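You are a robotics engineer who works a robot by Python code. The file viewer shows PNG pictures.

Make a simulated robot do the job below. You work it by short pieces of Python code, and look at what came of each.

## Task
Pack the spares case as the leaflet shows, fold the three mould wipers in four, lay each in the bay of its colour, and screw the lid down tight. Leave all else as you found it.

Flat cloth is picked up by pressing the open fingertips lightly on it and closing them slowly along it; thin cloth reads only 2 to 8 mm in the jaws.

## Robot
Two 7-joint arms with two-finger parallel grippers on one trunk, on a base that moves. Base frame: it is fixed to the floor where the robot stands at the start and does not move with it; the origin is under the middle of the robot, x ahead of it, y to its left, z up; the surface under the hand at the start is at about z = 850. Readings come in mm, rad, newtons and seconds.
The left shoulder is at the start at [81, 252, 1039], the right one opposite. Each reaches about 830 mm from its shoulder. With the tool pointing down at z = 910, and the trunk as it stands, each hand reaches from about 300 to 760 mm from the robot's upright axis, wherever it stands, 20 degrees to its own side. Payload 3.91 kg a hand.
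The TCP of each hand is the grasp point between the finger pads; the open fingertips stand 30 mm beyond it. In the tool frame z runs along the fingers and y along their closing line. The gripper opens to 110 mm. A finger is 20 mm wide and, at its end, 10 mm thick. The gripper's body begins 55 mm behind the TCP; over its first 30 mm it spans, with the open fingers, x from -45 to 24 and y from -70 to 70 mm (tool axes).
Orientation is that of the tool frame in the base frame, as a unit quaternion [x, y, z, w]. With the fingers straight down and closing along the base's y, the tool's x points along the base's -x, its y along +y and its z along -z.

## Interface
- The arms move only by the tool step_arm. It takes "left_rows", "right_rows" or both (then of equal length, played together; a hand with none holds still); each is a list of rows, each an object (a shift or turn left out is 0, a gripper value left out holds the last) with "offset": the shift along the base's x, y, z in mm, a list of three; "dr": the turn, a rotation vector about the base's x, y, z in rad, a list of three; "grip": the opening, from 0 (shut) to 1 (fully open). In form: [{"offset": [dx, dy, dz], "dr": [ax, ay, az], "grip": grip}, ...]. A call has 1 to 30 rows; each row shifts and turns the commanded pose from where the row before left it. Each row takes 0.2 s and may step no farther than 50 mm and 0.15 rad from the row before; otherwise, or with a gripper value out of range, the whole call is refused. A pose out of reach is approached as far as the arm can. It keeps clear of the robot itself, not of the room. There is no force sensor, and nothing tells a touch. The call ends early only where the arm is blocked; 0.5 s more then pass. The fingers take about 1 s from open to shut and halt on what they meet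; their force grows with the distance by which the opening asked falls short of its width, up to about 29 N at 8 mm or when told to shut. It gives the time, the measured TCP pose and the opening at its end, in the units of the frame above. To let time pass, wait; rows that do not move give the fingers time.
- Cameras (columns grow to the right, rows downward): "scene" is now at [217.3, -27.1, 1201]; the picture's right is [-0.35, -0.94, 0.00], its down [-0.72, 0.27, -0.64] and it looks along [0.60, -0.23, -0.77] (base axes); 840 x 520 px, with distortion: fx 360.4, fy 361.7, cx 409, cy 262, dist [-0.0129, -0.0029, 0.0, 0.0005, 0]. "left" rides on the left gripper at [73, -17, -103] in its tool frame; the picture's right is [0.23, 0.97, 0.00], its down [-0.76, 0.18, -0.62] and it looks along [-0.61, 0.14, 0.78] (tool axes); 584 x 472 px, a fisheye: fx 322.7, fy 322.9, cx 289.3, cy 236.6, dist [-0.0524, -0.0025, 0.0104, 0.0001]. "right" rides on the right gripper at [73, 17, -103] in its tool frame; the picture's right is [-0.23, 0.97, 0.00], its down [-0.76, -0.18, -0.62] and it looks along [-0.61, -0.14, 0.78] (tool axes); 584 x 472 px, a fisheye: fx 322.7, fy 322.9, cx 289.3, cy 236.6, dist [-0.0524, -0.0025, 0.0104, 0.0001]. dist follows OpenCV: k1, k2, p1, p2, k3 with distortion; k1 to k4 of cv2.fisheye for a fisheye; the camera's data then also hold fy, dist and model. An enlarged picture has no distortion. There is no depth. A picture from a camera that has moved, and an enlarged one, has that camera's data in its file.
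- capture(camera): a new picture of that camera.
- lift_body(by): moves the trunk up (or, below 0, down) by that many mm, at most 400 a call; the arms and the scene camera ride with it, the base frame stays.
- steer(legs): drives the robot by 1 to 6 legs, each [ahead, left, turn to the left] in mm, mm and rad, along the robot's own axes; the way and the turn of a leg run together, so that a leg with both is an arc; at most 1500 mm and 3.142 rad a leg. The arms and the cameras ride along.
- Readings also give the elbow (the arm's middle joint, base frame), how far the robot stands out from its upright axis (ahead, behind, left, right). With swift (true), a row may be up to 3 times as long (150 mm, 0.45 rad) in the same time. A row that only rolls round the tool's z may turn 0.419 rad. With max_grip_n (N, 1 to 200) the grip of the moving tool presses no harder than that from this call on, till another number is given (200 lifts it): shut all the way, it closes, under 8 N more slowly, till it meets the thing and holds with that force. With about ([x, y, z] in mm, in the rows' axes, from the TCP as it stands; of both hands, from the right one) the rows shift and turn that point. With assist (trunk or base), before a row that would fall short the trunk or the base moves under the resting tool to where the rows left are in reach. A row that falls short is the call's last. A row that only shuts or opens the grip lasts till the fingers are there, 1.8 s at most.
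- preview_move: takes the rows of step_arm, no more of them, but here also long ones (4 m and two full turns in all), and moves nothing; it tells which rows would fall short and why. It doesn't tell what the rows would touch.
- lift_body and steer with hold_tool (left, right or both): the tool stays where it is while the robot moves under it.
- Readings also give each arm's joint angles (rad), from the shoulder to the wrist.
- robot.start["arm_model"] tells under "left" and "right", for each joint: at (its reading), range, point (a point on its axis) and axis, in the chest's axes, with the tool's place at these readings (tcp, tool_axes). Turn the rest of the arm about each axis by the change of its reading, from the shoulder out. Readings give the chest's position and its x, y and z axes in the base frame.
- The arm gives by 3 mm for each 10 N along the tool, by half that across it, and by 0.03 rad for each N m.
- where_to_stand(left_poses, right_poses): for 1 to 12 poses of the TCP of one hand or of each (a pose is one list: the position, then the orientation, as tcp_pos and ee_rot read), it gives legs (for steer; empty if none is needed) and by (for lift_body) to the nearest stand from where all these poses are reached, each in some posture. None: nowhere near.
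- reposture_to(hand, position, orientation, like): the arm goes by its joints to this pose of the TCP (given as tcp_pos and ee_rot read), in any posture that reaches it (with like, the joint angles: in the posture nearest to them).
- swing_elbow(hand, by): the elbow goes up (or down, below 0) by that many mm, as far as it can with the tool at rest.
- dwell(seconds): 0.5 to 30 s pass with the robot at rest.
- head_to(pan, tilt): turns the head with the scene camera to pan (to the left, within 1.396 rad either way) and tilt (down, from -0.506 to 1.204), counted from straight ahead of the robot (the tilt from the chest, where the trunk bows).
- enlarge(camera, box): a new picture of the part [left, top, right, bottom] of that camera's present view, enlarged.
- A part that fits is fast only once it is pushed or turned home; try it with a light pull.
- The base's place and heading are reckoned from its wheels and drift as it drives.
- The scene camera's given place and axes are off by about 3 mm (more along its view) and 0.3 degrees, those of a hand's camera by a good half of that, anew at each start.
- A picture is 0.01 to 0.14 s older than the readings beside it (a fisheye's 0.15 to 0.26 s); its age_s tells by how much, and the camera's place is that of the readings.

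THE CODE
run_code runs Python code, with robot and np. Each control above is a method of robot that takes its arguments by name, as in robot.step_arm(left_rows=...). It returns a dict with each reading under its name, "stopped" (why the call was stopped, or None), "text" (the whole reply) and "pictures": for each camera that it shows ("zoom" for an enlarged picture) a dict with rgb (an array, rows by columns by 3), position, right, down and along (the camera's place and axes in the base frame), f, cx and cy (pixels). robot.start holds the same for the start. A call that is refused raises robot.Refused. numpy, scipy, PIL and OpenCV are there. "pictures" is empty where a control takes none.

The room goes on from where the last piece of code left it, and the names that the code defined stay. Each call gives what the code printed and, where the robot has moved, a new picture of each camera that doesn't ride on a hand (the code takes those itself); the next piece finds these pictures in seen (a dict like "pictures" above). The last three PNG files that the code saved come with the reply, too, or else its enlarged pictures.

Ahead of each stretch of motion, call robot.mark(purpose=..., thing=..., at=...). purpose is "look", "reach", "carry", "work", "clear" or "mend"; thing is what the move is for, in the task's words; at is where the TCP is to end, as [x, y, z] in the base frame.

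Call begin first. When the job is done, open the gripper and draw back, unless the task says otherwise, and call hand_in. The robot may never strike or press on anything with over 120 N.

Request:
begin()

```text
The code runs in /workdir/runs/start0.
time_s: 0.0
left_tcp_pos: [430.8, -15.7, 1094.4]
left_ee_rot: [0.0, 1.0, 0.0, 0.0]
left_width: 110.0
left_joint angles: [2.471, 0.113, -1.19, 1.525, -1.251, 1.981, -1.6]
left_elbow: [393.6, 264.3, 1151.2]
right_tcp_pos: [402.6, -428.8, 1058.0]
right_ee_rot: [0.0, 1.0, 0.0, 0.001]
right_width: 109.9
right_joint angles: [0.497, 2.032, 0.417, 1.894, 2.108, -1.696, 0.476]
right_elbow: [119.9, -546.1, 1194.5]
trunk travel left (down, up): [-300.0, 214.0]
robot x, y, heading: [-0.4, -0.8, -0.0]
stands out: [487.0, 316.0, 330.0, 623.0]
chest position: [63.8, -0.8, 1049.4]
chest axes: [[0.8328, 0.0, -0.5536], [0.0, 1.0, 0.0], [0.5536, 0.0, 0.8328]]
head pan, tilt: [-0.36, 0.873]
at 0 s; pictures: scene
```

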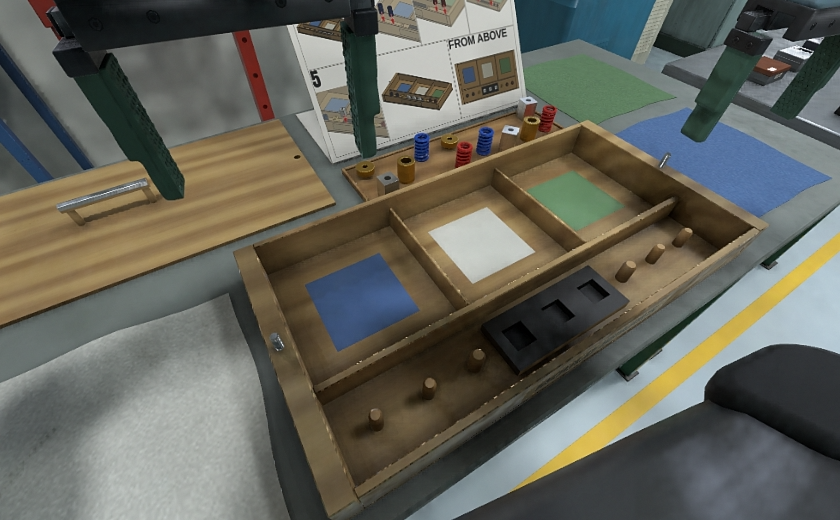

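```python
import os, json
from PIL import Image
print(os.getcwd())
print({k:(v if k not in('pictures','arm_model','text') else '...') for k,v in robot.start.items()})
print(robot.start['arm_model'])
print(robot.start['pictures']['scene'].keys())
for k,v in robot.start['pictures']['scene'].items():
    if k!='rgb': print(k,v)
def save(p,name):
    Image.fromarray(np.asarray(p['rgb']).astype(np.uint8)).save(name)
l=robot.capture(camera='left'); r=robot.capture(camera='right')
print(l['text'])
save(l['pictures']['left'],'l0.png'); save(r['pictures']['right'],'r0.png')
z=robot.enlarge(camera='scene',box=[280,0,560,175])
print(z['text']); 
for k,v in z['pictures']['zoom'].items():
    if k!='rgb': print(k,v)
save(z['pictures']['zoom'],'z0.png')
```

```text
/workdir/runs/start0
{'stopped': None, 'text': '...', 'time_s': 0.0, 'left_tcp_pos': [430.8, -15.7, 1094.4], 'left_ee_rot': [0.0, 1.0, 0.0, 0.0], 'left_width': 110.0, 'left_joint angles': [2.471, 0.113, -1.19, 1.525, -1.251, 1.981, -1.6], 'left_elbow': [393.6, 264.3, 1151.2], 'right_tcp_pos': [402.6, -428.8, 1058.0], 'right_ee_rot': [0.0, 1.0, 0.0, 0.001], 'right_width': 109.9, 'right_joint angles': [0.497, 2.032, 0.417, 1.894, 2.108, -1.696, 0.476], 'right_elbow': [119.9, -546.1, 1194.5], 'trunk travel left (down, up)': [-300.0, 214.0], 'robot x, y, heading': [-0.4, -0.8, -0.0], 'stands out': [487.0, 316.0, 330.0, 623.0], 'chest position': [63.8, -0.8, 1049.4], 'chest axes': [[0.8328, 0.0, -0.5536], [0.0, 1.0, 0.0], [0.5536, 0.0, 0.8328]], 'head pan, tilt': [-0.36, 0.873], 'pictures': '...', 'arm_model': '...'}
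{'left': {'at': [2.47121, 0.1138, -1.19084, 1.52612, -1.25053, 1.98025, -1.60117], 'range': [[-1.15192, 2.96706], [-0.40143, 2.56563], [-2.56563, 2.56563], [0.03491, 2.51327], [-2.86234, 2.86234], [-2.00713, 2.00713], [-3.00197, 3.00197]], 'point': [[20.0, 182.0, 0.0], [20.0, 252.0, 0.0], [81.6, 263.3, 77.7], [218.7, 262.1, 268.5], [218.1, 176.7, 325.6], [176.8, -14.8, 398.2], [207.3, -14.9, 352.4]], 'axis': [[0.0, -1.0, 0.0], [-0.7836, 0.0, 0.6212], [-0.6172, -0.1136, -0.7785], [0.7539, -0.3685, -0.5439], [0.1974, 0.9167, -0.3475], [0.8321, 0.0308, 0.5538], [-0.5541, 0.0005, 0.8325]], 'slides': [False, False, False, False, False, False, False], 'tcp': [282.1, -14.9, 240.0], 'tool_axes': [[-0.8325, -0.0004, -0.5541], [0.0, 1.0, -0.0007], [0.5541, -0.0005, -0.8325]]}, 'right': {'at': [0.49742, 2.03087, 0.41766, 1.89298, 2.10853, -1.69663, 0.47595], 'range': [[-1.15192, 2.96706], [-0.40143, 2.56563], [-2.56563, 2.56563], [0.03491, 2.51327], [-2.86234, 2.86234], [-2.00713, 2.00713], [-3.00197, 3.00197]], 'point': [[20.0, -182.0, 0.0], [20.0, -252.0, 0.0], [-1.1, -341.5, 39.0], [-31.6, -544.8, 152.5], [33.7, -523.9, 229.1], [172.5, -428.9, 353.0], [203.0, -428.9, 307.2]], 'axis': [[0.0, -1.0, 0.0], [-0.8789, 0.0, -0.4771], [-0.2119, -0.896, 0.3903], [-0.7472, 0.4059, 0.5262], [0.6646, 0.4546, 0.5931], [0.3815, -0.8888, 0.2539], [0.554, 0.0, -0.8325]], 'slides': [False, False, False, False, False, False, False], 'tcp': [277.8, -428.9, 194.8], 'tool_axes': [[-0.8325, 0.0, -0.554], [0.0, 1.0, 0.0], [0.554, 0.0, -0.8325]]}}
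dict_keys(['position', 'right', 'down', 'along', 'f', 'cx', 'cy', 'fy', 'dist', 'model', 'age_s', 'rgb'])
position [ 217.3  -27.1 1201. ]
right [-0.3522 -0.9359  0.    ]
down [-0.7167  0.2697 -0.6431]
along [ 0.6019 -0.2265 -0.7658]
f 360.4
cx 409.0
cy 262.0
fy 361.7
dist [-0.0129 -0.0029  0.      0.0005  0.    ]
model radial
age_s 0.02
taken
2.93 times; it has an f, cx and cy of its own
position [ 217.3  -27.1 1201. ]
right [-0.3522 -0.9359  0.    ]
down [-0.7167  0.2697 -0.6431]
along [ 0.6019 -0.2265 -0.7658]
f 1057.7
cx 387.7
cy 773.9
age_s 0.02
at 0 s; pictures: l0.png, r0.png, z0.png
```

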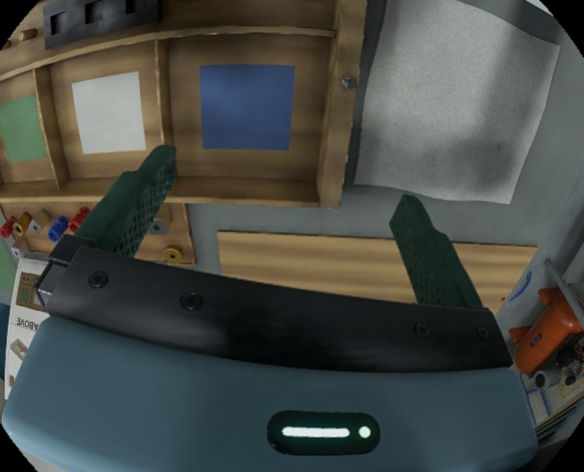

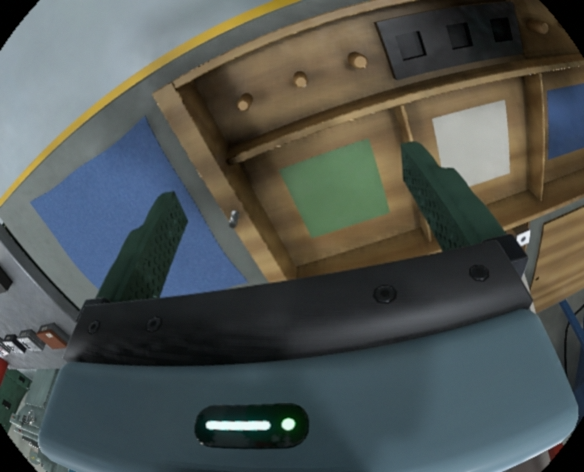

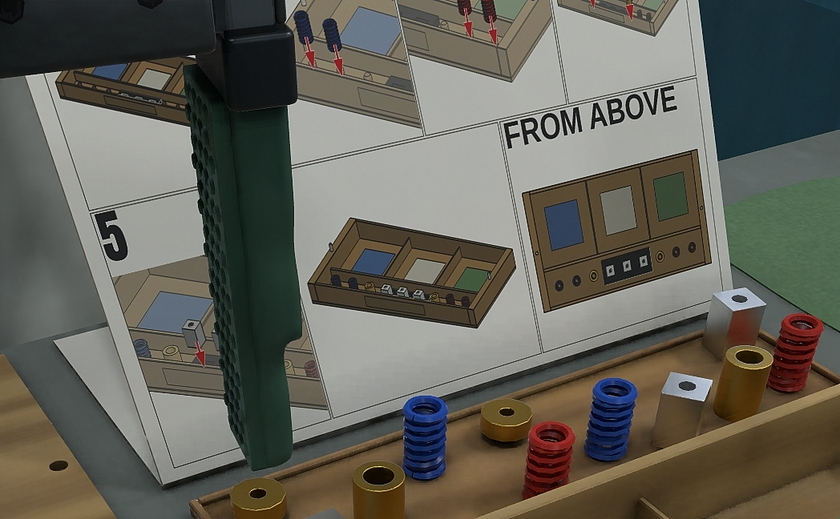

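```python
import cv2
from scipy.spatial.transform import Rotation as Rot
def ray(p,u,v):
    f=p['f']; fy=p.get('fy',f); K=np.array([[f,0,p['cx']],[0,fy,p['cy']],[0,0,1.]])
    pt=np.array([[[u,v]]],float)
    m=p.get('model',None)
    if m is None or p.get('dist',None) is None:
        x,y=(u-p['cx'])/f,(v-p['cy'])/fy
    elif m=='radial':
        x,y=cv2.undistortPoints(pt,K,np.array(p['dist'],float))[0,0]
    else:
        x,y=cv2.fisheye.undistortPoints(pt,K,np.array(p['dist'],float))[0,0]
    d=x*np.array(p['right'])+y*np.array(p['down'])+np.array(p['along'])
    return np.array(p['position'],float),d/np.linalg.norm(d)
def onz(p,u,v,z):
    o,d=ray(p,u,v); return o+d*(z-o[2])/d[2]
def proj(p,X):
    X=np.atleast_2d(np.array(X,float))-np.array(p['position'])
    R=np.array([p['right'],p['down'],p['along']],float)
    C=X@R.T
    f=p['f']; fy=p.get('fy',f); K=np.array([[f,0,p['cx']],[0,fy,p['cy']],[0,0,1.]])
    m=p.get('model',None)
    if m is None or p.get('dist',None) is None:
        return np.c_[C[:,0]/C[:,2]*f+p['cx'],C[:,1]/C[:,2]*fy+p['cy']]
    if m=='radial':
        return cv2.projectPoints(C,np.zeros(3),np.zeros(3),K,np.array(p['dist'],float))[0][:,0]
    return cv2.fisheye.projectPoints(C[None],np.zeros(3),np.zeros(3),K,np.array(p['dist'],float))[0][0]
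def tri(obs):
    A=np.zeros((3,3)); b=np.zeros(3); rs=[]
    for p,u,v in obs:
        o,d=ray(p,u,v); M=np.eye(3)-np.outer(d,d); A+=M; b+=M@o; rs.append((o,M))
    X=np.linalg.solve(A,b)
    return X,[round(float(np.linalg.norm(M@(X-o))),1) for o,M in rs]
S0=robot.start['pictures']['scene']; L0=l['pictures']['left']; R0=r['pictures']['right']; Z0=z['pictures']['zoom']
print({k:v for k,v in L0.items() if k!='rgb'})
robot.mark(purpose='look',thing='leaflet',at=[431,-16,1094])
h=robot.head_to(pan=-0.3,tilt=0.35)
print(h['text'])
```

```text
{'position': array([ 359.7,  -30.2, 1195.6]), 'right': array([-2.283e-01,  9.736e-01, -5.000e-04]), 'down': array([0.7608, 0.1787, 0.624 ]), 'along': array([ 0.6075,  0.1421, -0.7815]), 'f': 322.7, 'cx': 289.3, 'cy': 236.6, 'fy': 322.9, 'dist': array([-0.0524, -0.0025,  0.0104,  0.0001]), 'model': 'fisheye', 'age_s': 0.245}
time_s: 1.4
left_tcp_pos: [430.8, -15.8, 1094.4]
left_ee_rot: [0.0, 1.0, 0.0, 0.0]
left_width: 110.0
left_joint angles: [2.471, 0.113, -1.19, 1.525, -1.251, 1.981, -1.6]
left_elbow: [393.6, 264.3, 1151.2]
right_tcp_pos: [402.6, -428.8, 1058.0]
right_ee_rot: [0.0, 1.0, 0.0, 0.001]
right_width: 109.9
right_joint angles: [0.497, 2.032, 0.417, 1.894, 2.108, -1.696, 0.476]
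right_elbow: [119.9, -546.1, 1194.5]
trunk travel left (down, up): [-300.0, 214.0]
robot x, y, heading: [-0.4, -0.8, -0.0]
stands out: [487.0, 316.0, 330.0, 623.0]
chest position: [63.8, -0.8, 1049.4]
chest axes: [[0.8328, 0.0, -0.5536], [0.0, 1.0, 0.0], [0.5536, 0.0, 0.8328]]
head pan, tilt: [-0.298, 0.351]
at 1 s; pictures: scene
```

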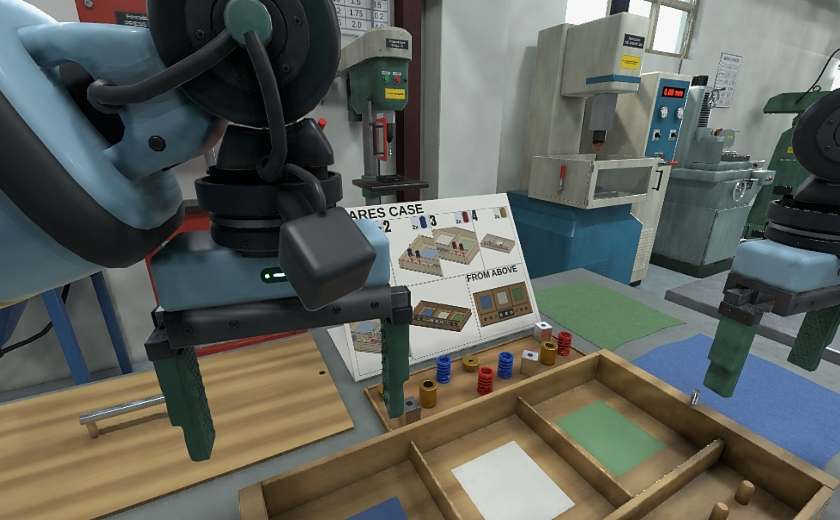

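```python
S1=seen['scene']
def zoom(box,name,cam='scene'):
    z=robot.enlarge(camera=cam,box=box)['pictures']['zoom']; save(z,name); return z
Z1=zoom([380,190,540,290],'z1.png')
Z2=zoom([400,255,560,355],'z2.png')
Z3=zoom([355,300,595,450],'z3.png')
print({k:v for k,v in S1.items() if k!='rgb'})
```

```text
{'position': array([ 234.1,  -27.4, 1246.3]), 'right': array([-0.2944, -0.9557,  0.    ]), 'down': array([-0.3292,  0.1014, -0.9388]), 'along': array([ 0.8972, -0.2764, -0.3444]), 'f': 360.4, 'cx': 409.0, 'cy': 262.0, 'fy': 361.7, 'dist': array([-0.0129, -0.0029,  0.    ,  0.0005,  0.    ]), 'model': 'radial', 'age_s': 0.043}
at 1 s; pictures: z1.png, z2.png, z3.png
```

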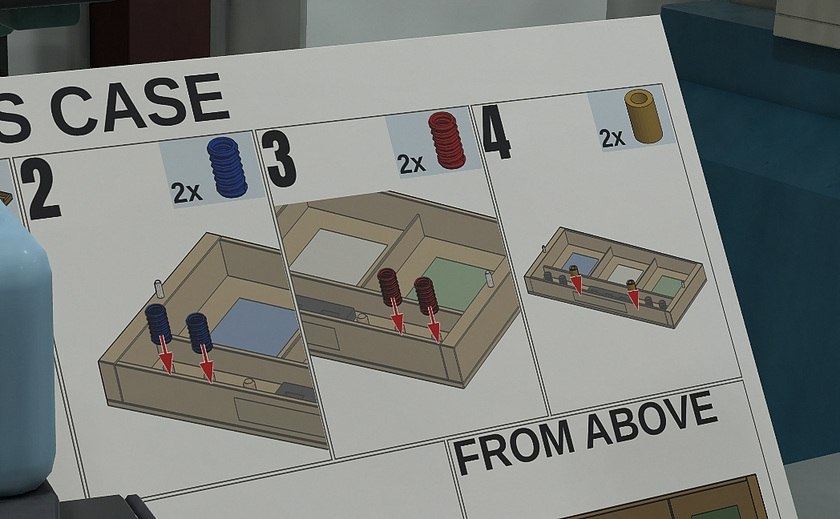

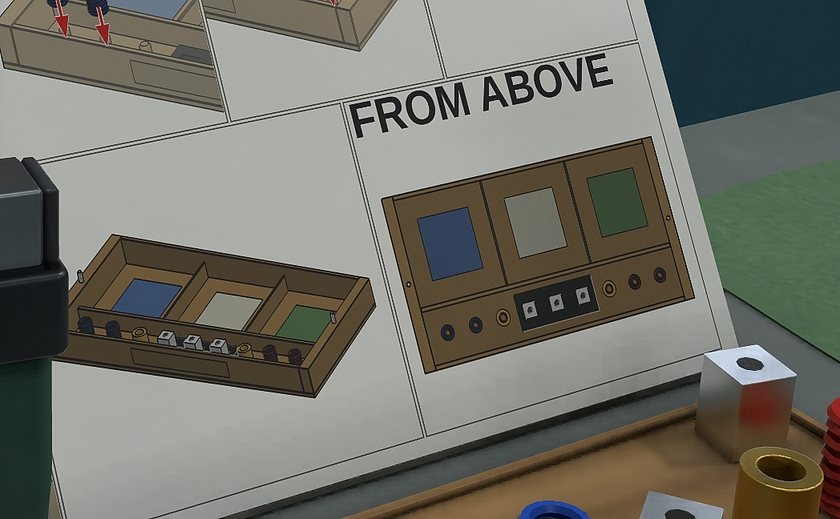

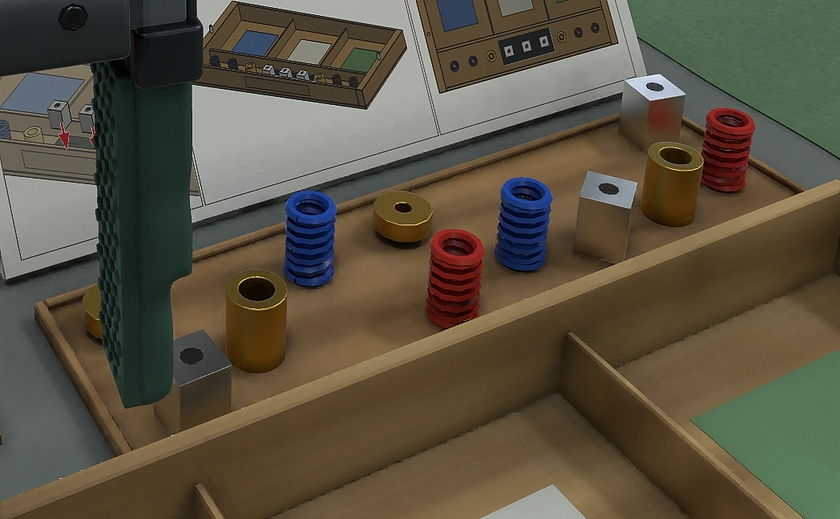

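```python
def ortho(p,z,xr,yr,s=1.0,grid=50):
    # picture: up=+x, left=+y
    xs=np.arange(xr[1],xr[0],-1/s); ys=np.arange(yr[1],yr[0],-1/s)
    X,Y=np.meshgrid(xs,ys,indexing='ij')
    P=np.c_[X.ravel(),Y.ravel(),np.full(X.size,float(z))]
    C=(P-np.array(p['position']))@np.array([p['right'],p['down'],p['along']],float).T
    f=p['f']; fy=p.get('fy',f); m=p.get('model',None)
    ok=C[:,2]>1
    x=C[:,0]/np.maximum(C[:,2],1); y=C[:,1]/np.maximum(C[:,2],1)
    if m=='radial':
        k1,k2,p1,p2,k3=p['dist']; r2=x*x+y*y; ok&=r2<3
        g=1+k1*r2+k2*r2**2+k3*r2**3
        x,y=x*g+2*p1*x*y+p2*(r2+2*x*x), y*g+p1*(r2+2*y*y)+2*p2*x*y
    elif m=='fisheye':
        rr=np.hypot(x,y)+1e-9; th=np.arctan(rr); k=p['dist']
        td=th*(1+k[0]*th**2+k[1]*th**4+k[2]*th**6+k[3]*th**8)
        x,y=x*td/rr,y*td/rr
    u=(x*f+p['cx']); v=(y*fy+p['cy']); u[~ok]=-10
    im=cv2.remap(np.asarray(p['rgb']).astype(np.uint8),u.reshape(X.shape).astype(np.float32),v.reshape(X.shape).astype(np.float32),cv2.INTER_CUBIC)
    im=np.ascontiguousarray(im)
    if grid:
        ov=im.copy()
        for gx in range(int(np.ceil(xr[0]/grid))*grid,int(xr[1])+1,grid):
            j=int(round((xr[1]-gx)*s)); cv2.line(ov,(0,j),(im.shape[1],j),(255,255,0),1); cv2.putText(im,str(gx),(2,j-2),0,0.4,(255,255,0),1); cv2.putText(ov,str(gx),(2,j-2),0,0.4,(255,255,0),1)
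        for gy in range(int(np.ceil(yr[0]/grid))*grid,int(yr[1])+1,grid):
            j=int(round((yr[1]-gy)*s)); cv2.line(ov,(j,0),(j,im.shape[0]),(255,255,0),1); cv2.putText(im,str(gy),(j+2,10),0,0.4,(255,255,0),1); cv2.putText(ov,str(gy),(j+2,10),0,0.4,(255,255,0),1)
        im=cv2.addWeighted(im,0.7,ov,0.3,0)
    return im
def sv(im,name): Image.fromarray(im).save(name)
sv(ortho(S0,850,(150,900),(-900,450),0.9),'o1.png')
sv(ortho(L0,850,(150,900),(-900,450),0.9),'o2.png')
sv(ortho(R0,850,(150,900),(-900,450),0.9),'o3.png')
# studs, pegs
print('stud L',tri([(S0,277,339),(L0,348,82)]))
print('stud R',tri([(S0,667,155),(R0,233,214)]))
print('blue corner',tri([(S0,305,284),(L0,290,149)]),tri([(S0,380,253),(L0,203,149)]))
print('green corner',tri([(S0,527,188),(R0,390,211)]),tri([(S0,570,169),(R0,311,237)]))
print('peg R',tri([(S0,686,231),(R0,243,104)]),tri([(S0,659,247),(R0,300,81)]),tri([(S0,630,264),(R0,361,63)]))
```

```text
stud L (array([397.80490738,  28.84249351, 919.53145751]), [1.4, 1.4])
stud R (array([ 482.32178635, -498.10912839,  924.37270637]), [4.3, 4.3])
blue corner (array([498.71394821,   0.8674896 , 858.22184235]), [2.2, 2.2]) (array([ 525.68513231, -100.16310688,  843.97064848]), [2.1, 2.1])
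green corner (array([ 555.56011698, -342.86192138,  860.24683794]), [1.5, 1.5]) (array([ 579.92434511, -441.86926823,  852.17390707]), [2.2, 2.2])
peg R (array([ 393.4846267 , -468.68196973,  879.28117258]), [0.9, 0.9]) (array([ 384.44300087, -414.68869362,  879.52576887]), [0.8, 0.8]) (array([ 375.73828797, -359.61055278,  881.77668264]), [0.3, 0.3])
at 1 s; pictures: o1.png, o2.png, o3.png
```

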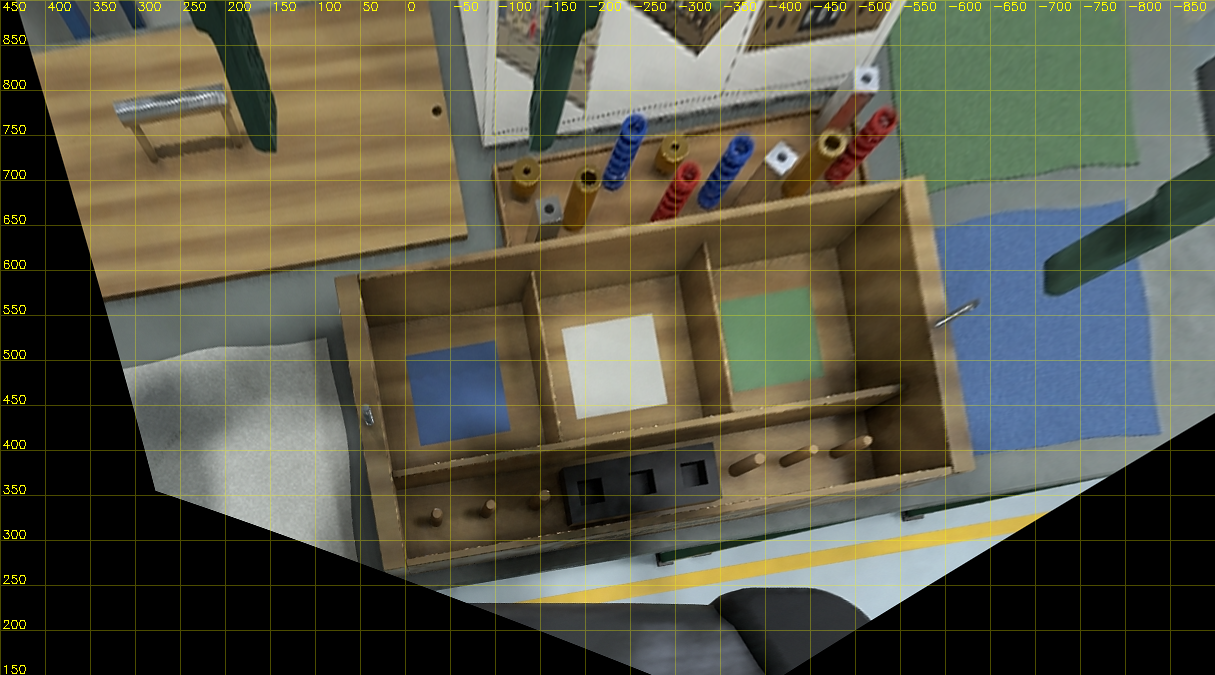

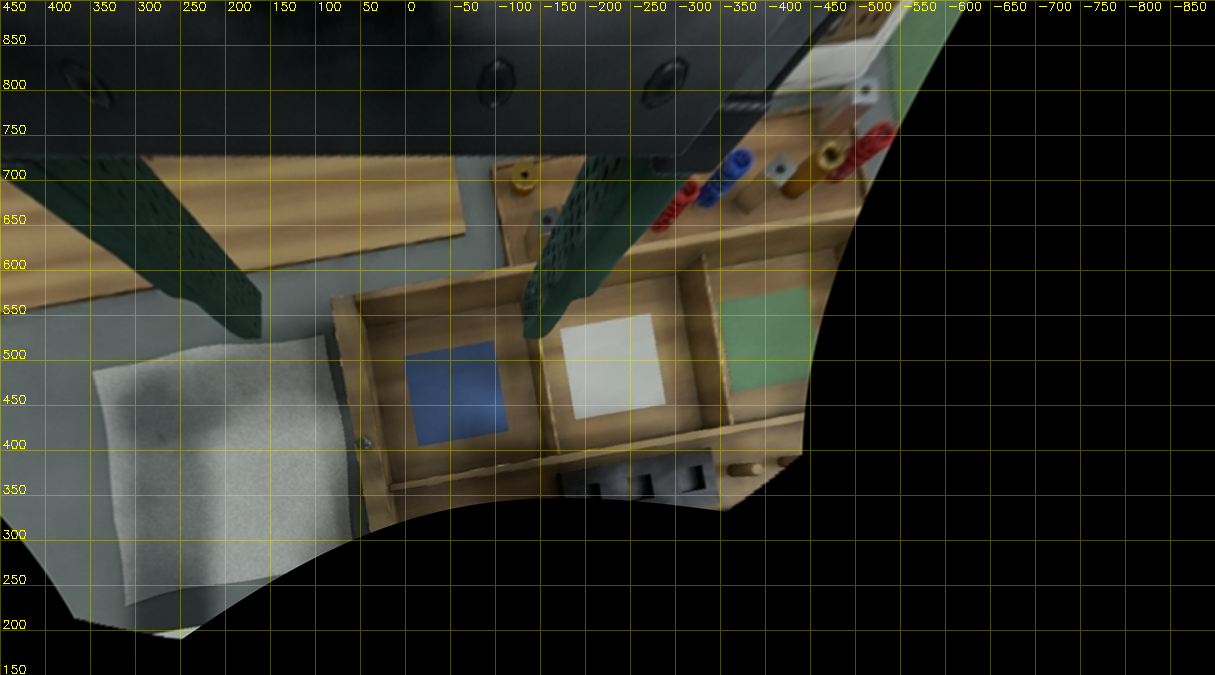

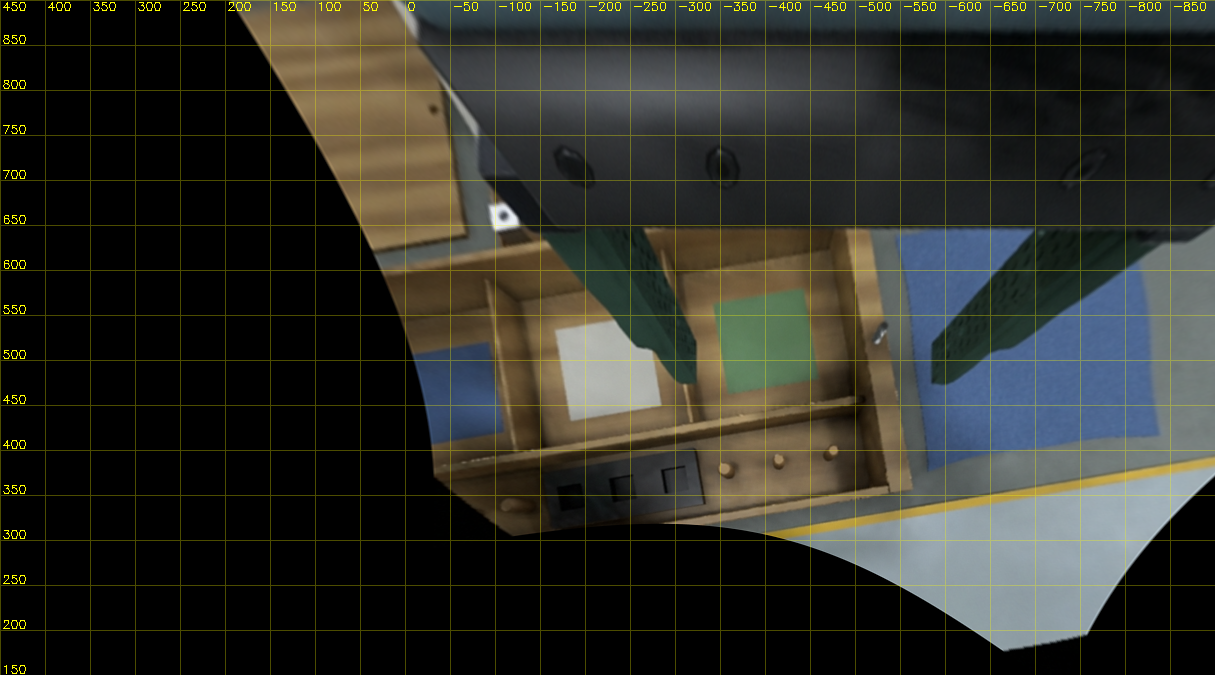

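```python
robot.mark(purpose='look',thing='lid and white wiper',at=[431,-16,1094])
h=robot.head_to(pan=0.55,tilt=0.8)
S2=robot.capture(camera='scene')['pictures']['scene']; save(S2,'s2.png')
Z4=zoom([100,100,520,360],'z4.png')
sv(ortho(S2,850,(100,950),(-300,800),1.0),'o2.png')
```

```text
at 3 s; pictures: scene, s2.png, z4.png, o2.png
```

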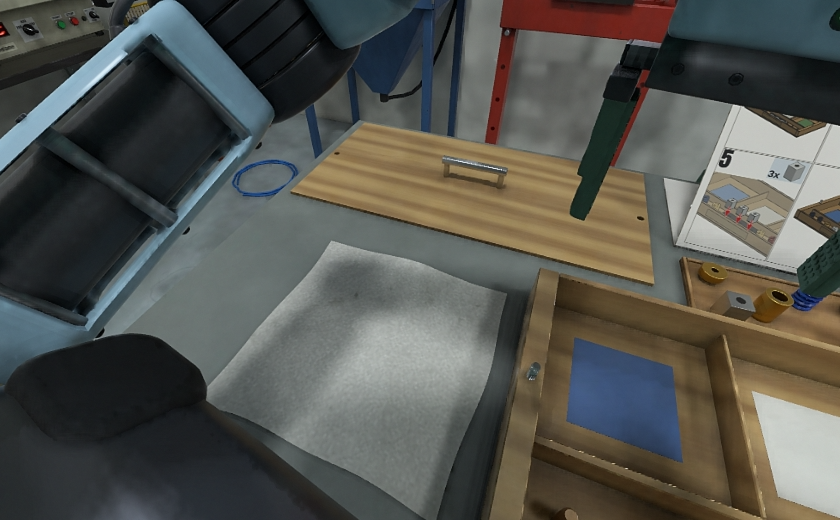

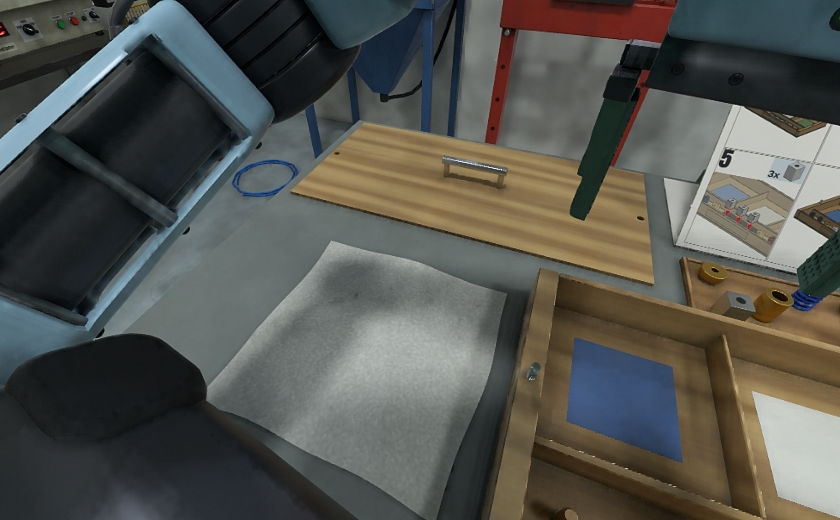

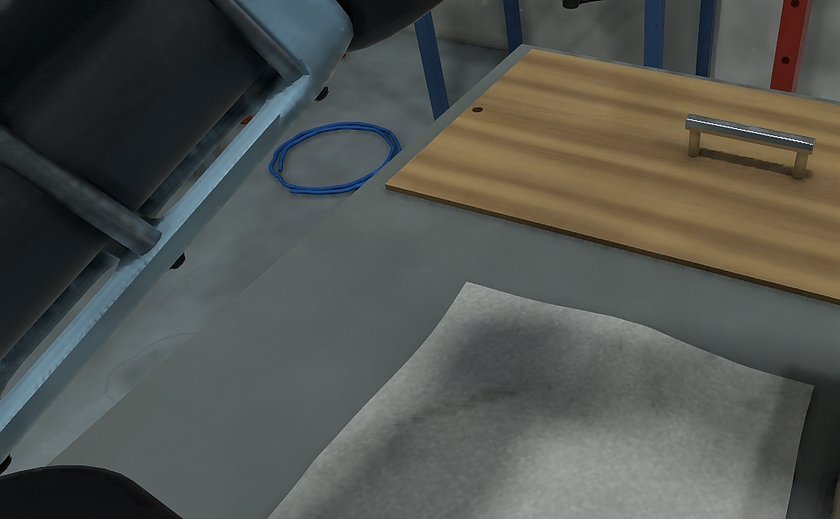

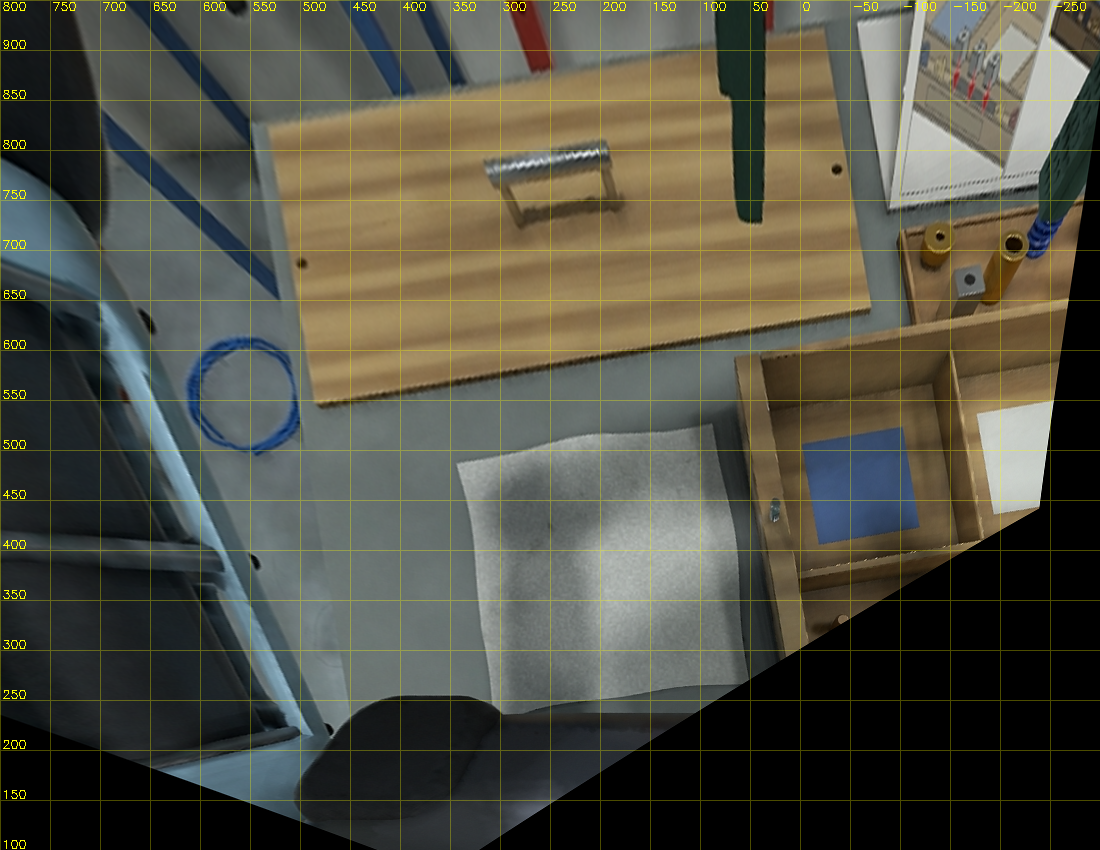

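```python
Z5=zoom([670,90,840,260],'z5.png')
Z5b=zoom([420,135,530,205],'z5b.png')
Z5c=zoom([670,245,840,350],'z5c.png')
Z5d=zoom([490,340,590,402],'z5d.png')
Z5e=zoom([600,190,700,300],'z5e.png')
Z5f=zoom([280,110,400,210],'z5f.png')
robot.mark(purpose='look',thing='blue and green wipers',at=[431,-16,1094])
h=robot.head_to(pan=-0.85,tilt=0.65)
S3=robot.capture(camera='scene')['pictures']['scene']
sv(ortho(S3,850,(200,1100),(-1100,0),1.0),'o2.png')
save(Z5,'z5.png'); save(Z5b,'z5b.png')
```

```text
at 5 s; pictures: scene, o2.png, z5.png, z5b.png
```

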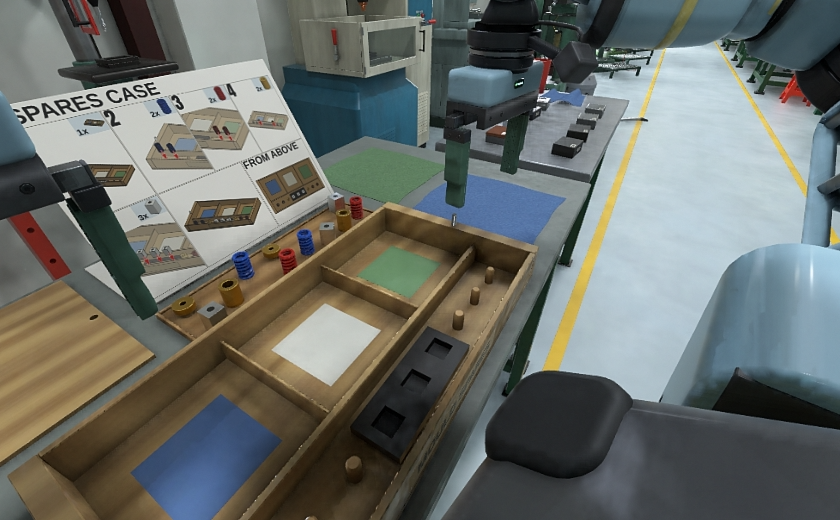

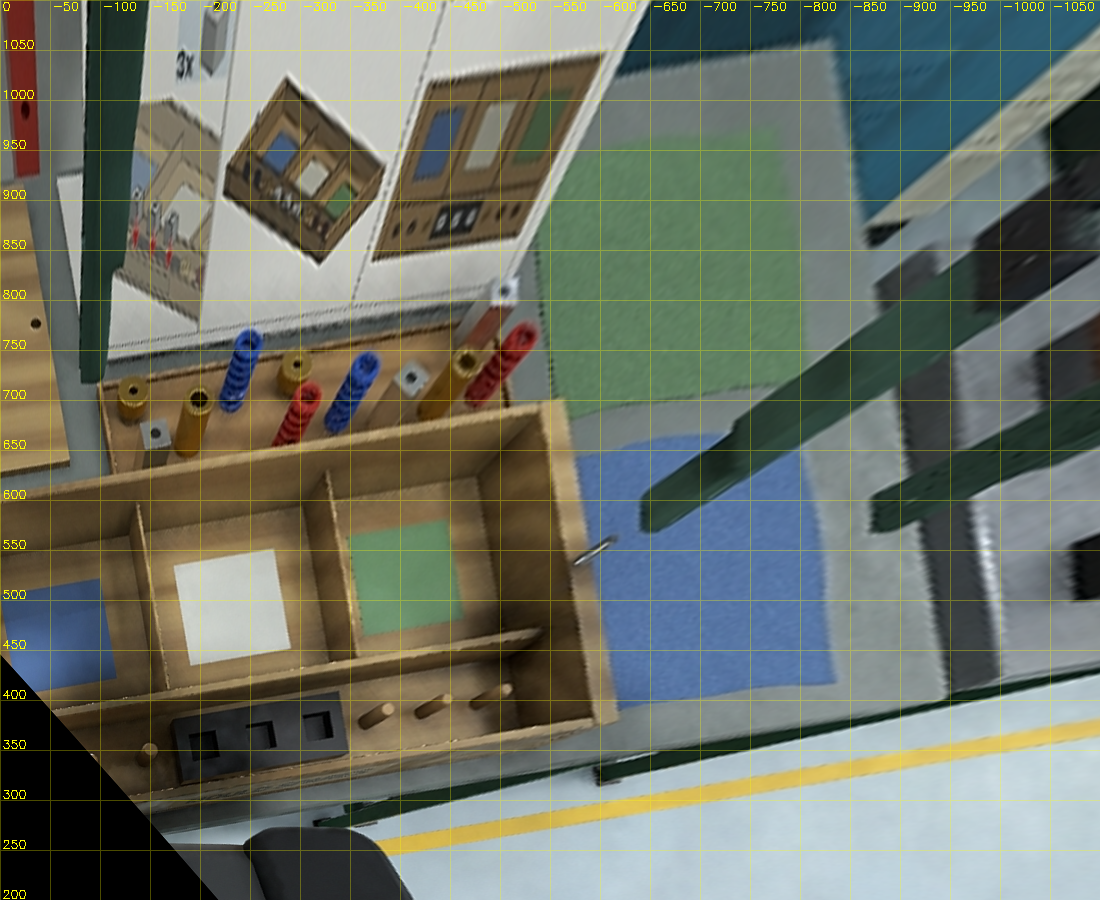

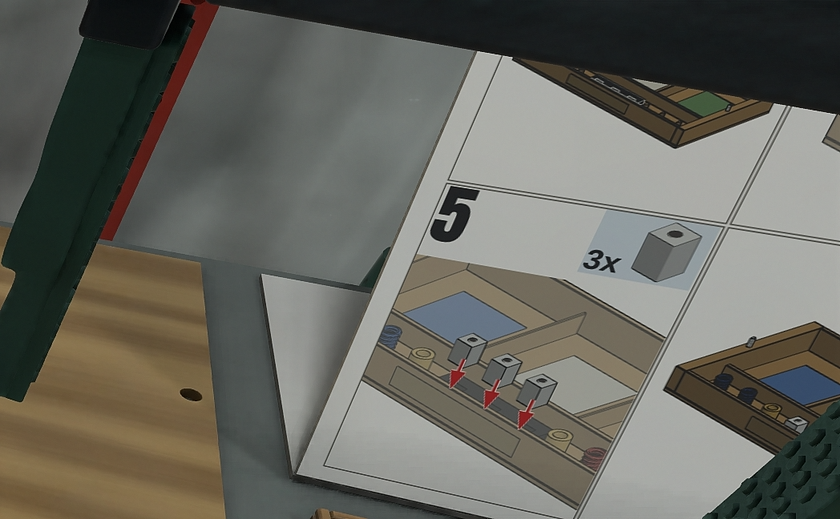

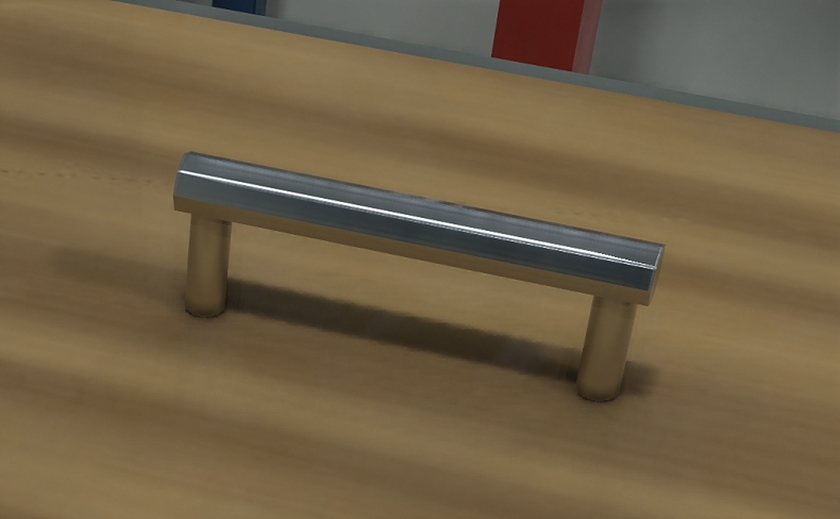

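```python
Z6=zoom([20,100,160,200],'z6.png')
Z7=zoom([160,230,310,340],'z7.png')
Z8=zoom([255,180,395,290],'z8.png')
```

```text
at 5 s; pictures: z6.png, z7.png, z8.png
```

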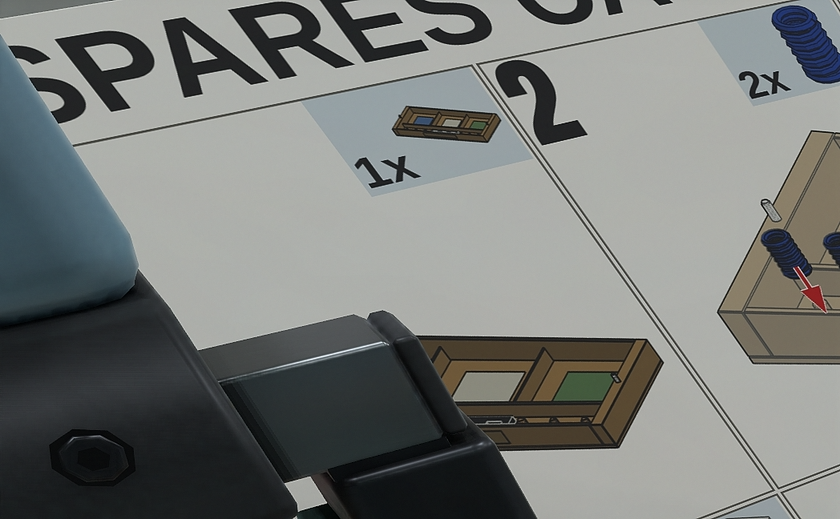

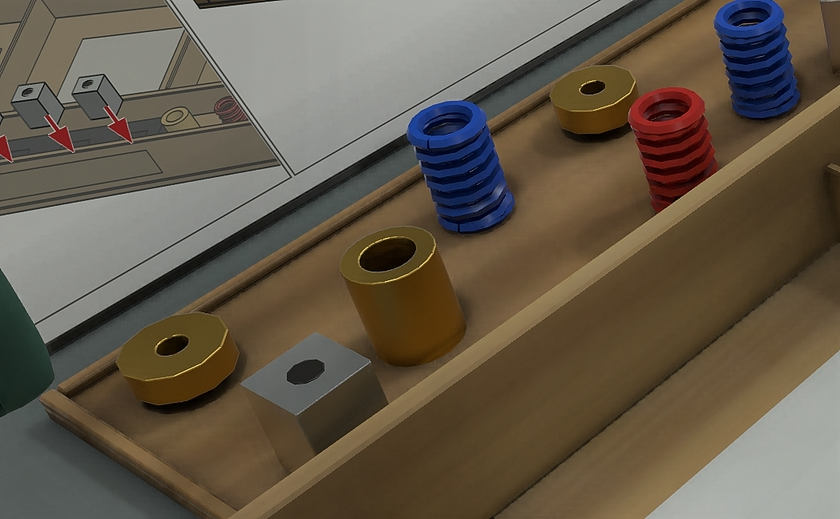

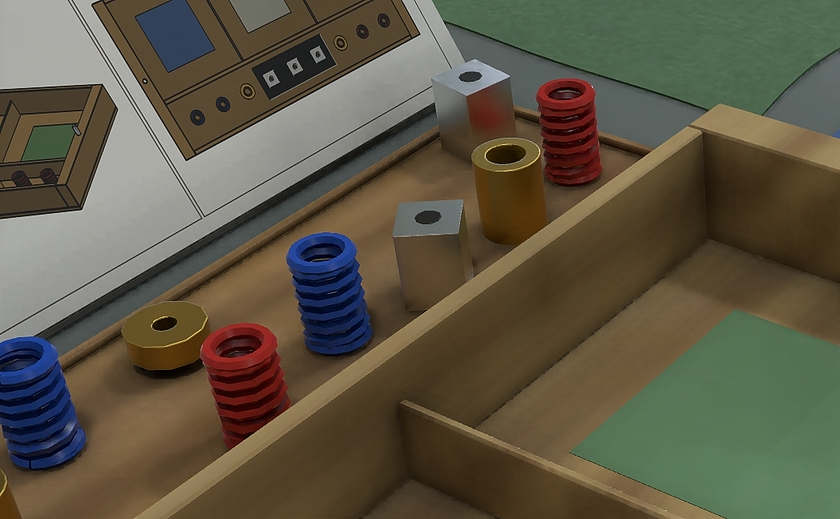

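```python
Z9=zoom([400,240,550,350],'z9.png')
Z10=zoom([320,320,500,490],'z10.png')
save(Z5c,'z5c.png')
```

```text
at 5 s; pictures: z9.png, z10.png, z5c.png
```

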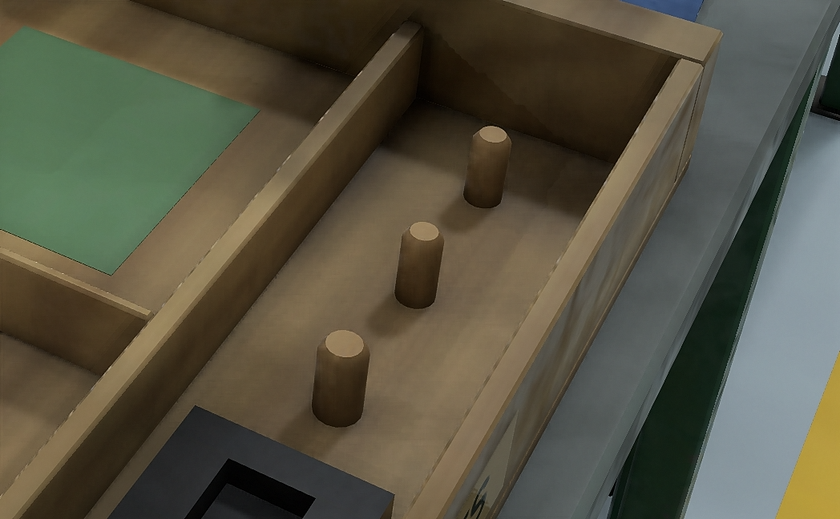

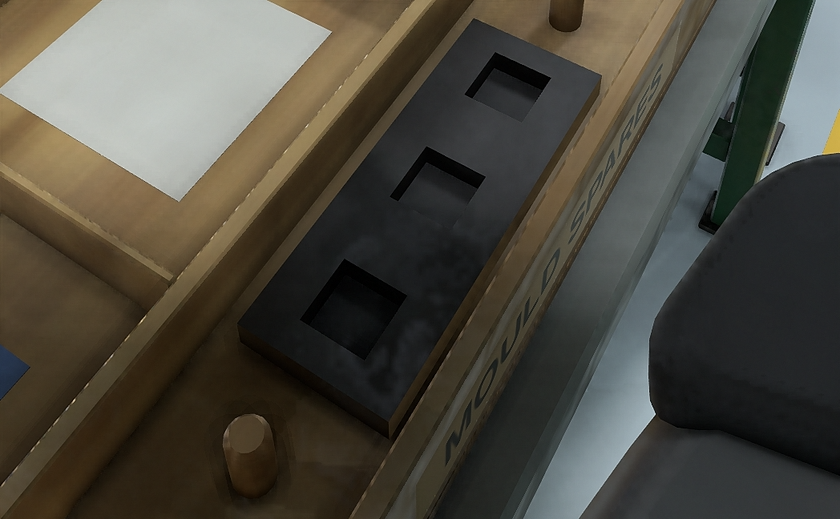

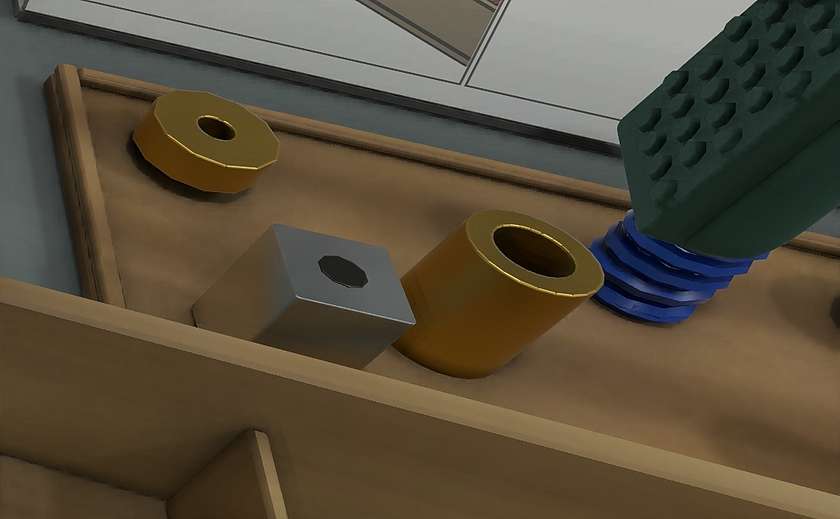

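```python
ZR1=zoom([215,30,385,135],'zr1.png','right')
ZR2=zoom([370,0,560,100],'zr2.png','right')
ZL1=zoom([0,190,200,290],'zl1.png','left')
for p in (ZR1,ZR2,ZL1): print({k:v for k,v in p.items() if k!='rgb'}, p['rgb'].shape)
print('legs',onz(S0,626,376,0),onz(S0,768,265,0),onz(S3,510,392,0))
```

```text
{'position': array([ 330. , -411.9, 1161.3]), 'right': array([ 0.2273,  0.9738, -0.    ]), 'down': array([ 0.7609, -0.1776,  0.6241]), 'along': array([ 0.6078, -0.1418, -0.7814]), 'f': 890.4, 'cx': 252.4, 'cy': 795.0, 'age_s': 0.188} (584, 584, 3)
{'position': array([ 330. , -411.9, 1161.3]), 'right': array([ 0.2273,  0.9738, -0.    ]), 'down': array([ 0.7609, -0.1776,  0.6241]), 'along': array([ 0.6078, -0.1418, -0.7814]), 'f': 312.6, 'cx': -86.6, 'cy': 670.2, 'age_s': 0.188} (584, 584, 3)
{'position': array([ 359.7,  -30.2, 1195.6]), 'right': array([-2.283e-01,  9.736e-01, -5.000e-04]), 'down': array([0.7608, 0.1787, 0.6239]), 'along': array([ 0.6075,  0.1421, -0.7815]), 'f': 534.0, 'cx': 736.0, 'cy': 283.0, 'age_s': 0.251} (584, 584, 3)
legs [ 417.14825628 -903.58856525    0.        ] [  590.7329079  -1849.74200909     0.        ] [ 436.33918753 -912.1580921     0.        ]
at 5 s; pictures: zr1.png, zr2.png, zl1.png
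```

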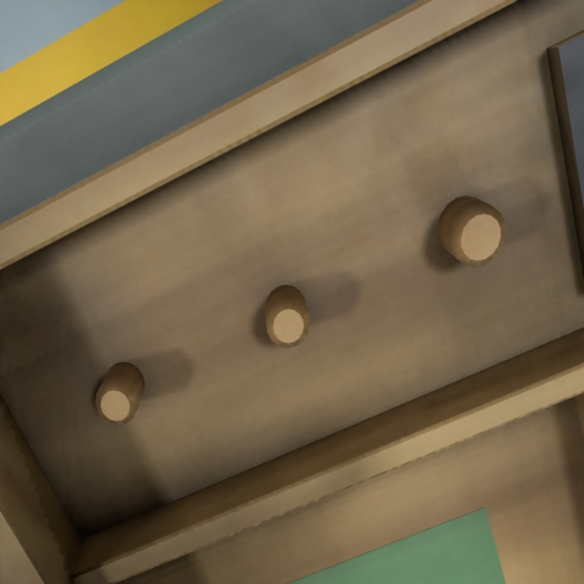

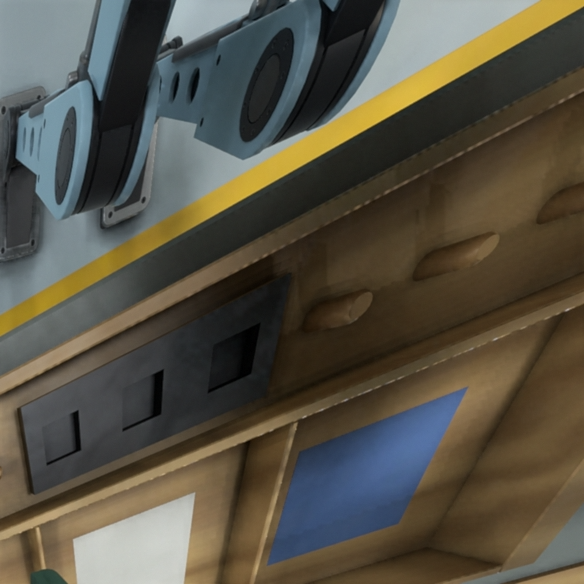

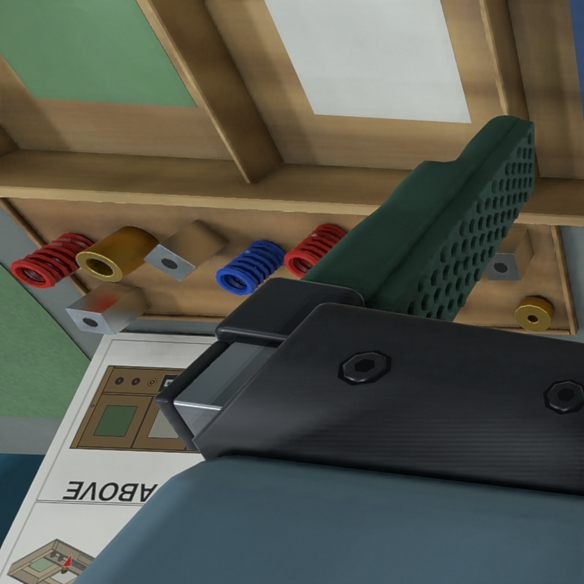

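```python
np.set_printoptions(precision=1,suppress=True)
TH=np.radians(9.3)
def ba(X,th=None):
    th=TH if th is None else th
    X=np.array(X,float); c,s=np.cos(th),np.sin(th)
    return np.array([X[0]*c+X[1]*s,-X[0]*s+X[1]*c,X[2]])
def T(name,obs):
    X,e=tri(obs); print(name,X,'ba',ba(X),e); return X
T('pegR3',[(ZR1,114,405),(Z9,493,134)]);T('pegR2',[(ZR1,288,326),(Z9,424,231)]);T('pegR1',[(ZR1,481,237),(Z9,344,343)])
T('pegL1',[(ZR2,360,305),(Z10,245,434)])
T('pegL2',[(ZR2,482,248),(S0,429,382)])
T('hold nr',[(ZR2,20,408),(Z10,601,74)]);T('hold fr',[(ZR2,34,494),(Z10,474,18)]);T('hold nl',[(ZR2,291,273),(Z10,388,423)]);T('hold fl',[(ZR2,268,398),(Z10,238,323)])
T('green nl',[(ZR1,485,508),(Z9,111,275)])
T('white nl',[(ZR2,194,492),(Z10,179,201)]);T('white nr',[(ZR2,73,539),(Z10,331,32)])
T('red2',[(ZL1,34,273),(Z8,566,91),(Z3,730,121),(Z0,802,324)])
T('bush2',[(ZL1,98,266),(Z8,506,154),(Z3,675,155),(Z0,749,356)])
T('block3',[(ZL1,90,322),(Z8,470,77),(Z3,655,86),(Z0,739,299)])
T('block2',[(ZL1,171,264),(Z8,428,217),(Z3,608,189),(Z0,687,386)])
T('blue2',[(ZL1,236,282),(Z8,322,248),(Z3,526,190),(Z0,614,391)])
T('red1',[(ZL1,305,264),(Z8,239,340),(Z3,456,243),(Z0,549,435)])
T('block1',[(ZL1,502,268),(Z7,306,372),(Z3,191,355),(Z5c,343,271)])
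T('nut1',[(ZL1,533,319),(Z7,172,346),(Z0,258,493),(Z5c,216,127)])
T('bush1',[(Z7,387,254),(Z0,379,476),(Z5c,535,251),(Z3,256,288)])
T('blue1',[(Z7,446,120),(Z0,425,408),(Z3,311,204)])
T('nut2',[(Z7,593,88),(Z0,507,412),(Z3,403,207)])
```

```text
pegR3 [ 393.4 -469.2  880.8] ba [ 312.4 -526.6  880.8] [0.2, 0.2]
pegR2 [ 384.2 -414.4  881.3] ba [ 312.2 -471.   881.3] [0.3, 0.3]
pegR1 [ 374.8 -359.7  881.9] ba [ 311.8 -415.5  881.9] [0.3, 0.3]
pegL1 [ 338.1 -142.6  882.1] ba [ 310.6 -195.3  882.1] [0.0, 0.0]
pegL2 [329.3 -88.9 880.9] ba [ 310.6 -141.   880.9] [0.5, 0.5]
hold nr [ 340.6 -335.6  867.6] ba [ 281.8 -386.2  867.6] [0.1, 0.1]
hold fr [ 399.  -325.3  867.4] ba [ 341.2 -385.5  867.4] [0.1, 0.1]
hold nl [ 313.7 -177.1  867.6] ba [ 281.  -225.5  867.6] [0.6, 0.6]
hold fl [ 373.  -167.   869.7] ba [ 341.1 -225.   869.7] [1.8, 1.8]
green nl [ 460.5 -359.3  855.4] ba [ 396.4 -429.   855.4] [0.8, 0.8]
white nl [ 431.1 -188.2  855.8] ba [ 395.1 -255.4  855.8] [0.4, 0.4]
white nr [ 448.  -286.1  855.6] ba [ 395.9 -354.8  855.6] [0.5, 0.5]
red2 [ 715.7 -486.   880.5] ba [ 627.7 -595.2  880.5] [1.2, 0.2, 1.0, 1.2]
bush2 [ 699.9 -438.9  877. ] ba [ 619.8 -546.3  877. ] [0.4, 1.3, 0.8, 0.9]
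block3 [ 770.4 -478.3  873.2] ba [ 683.  -596.5  873.2] [0.8, 1.7, 1.5, 0.7]
block2 [ 690.5 -391.5  872.2] ba [ 618.2 -497.9  872.2] [1.0, 1.0, 1.2, 1.2]
blue2 [ 694.8 -345.7  877. ] ba [ 629.8 -453.4  877. ] [1.4, 0.4, 1.3, 0.2]
red1 [ 661.5 -287.8  880.9] ba [ 606.3 -390.9  880.9] [2.4, 1.0, 1.5, 0.5]
block1 [ 627.5 -147.4  882.3] ba [ 595.4 -246.9  882.3] [3.9, 1.5, 1.2, 2.7]
nut1 [ 693.6 -130.6  862.8] ba [ 663.3 -240.9  862.8] [3.6, 1.6, 1.3, 2.7]
bush1 [ 649.8 -185.1  888.8] ba [ 611.4 -287.7  888.8] [1.1, 1.1, 1.4, 0.8]
blue1 [ 706.3 -233.4  884. ] ba [ 659.3 -344.5  884. ] [0.6, 0.4, 1.0]
nut2 [ 716.9 -289.7  863.1] ba [ 660.7 -401.8  863.1] [1.1, 0.1, 0.9]
at 5 s; pictures: none, as the robot has not moved
```

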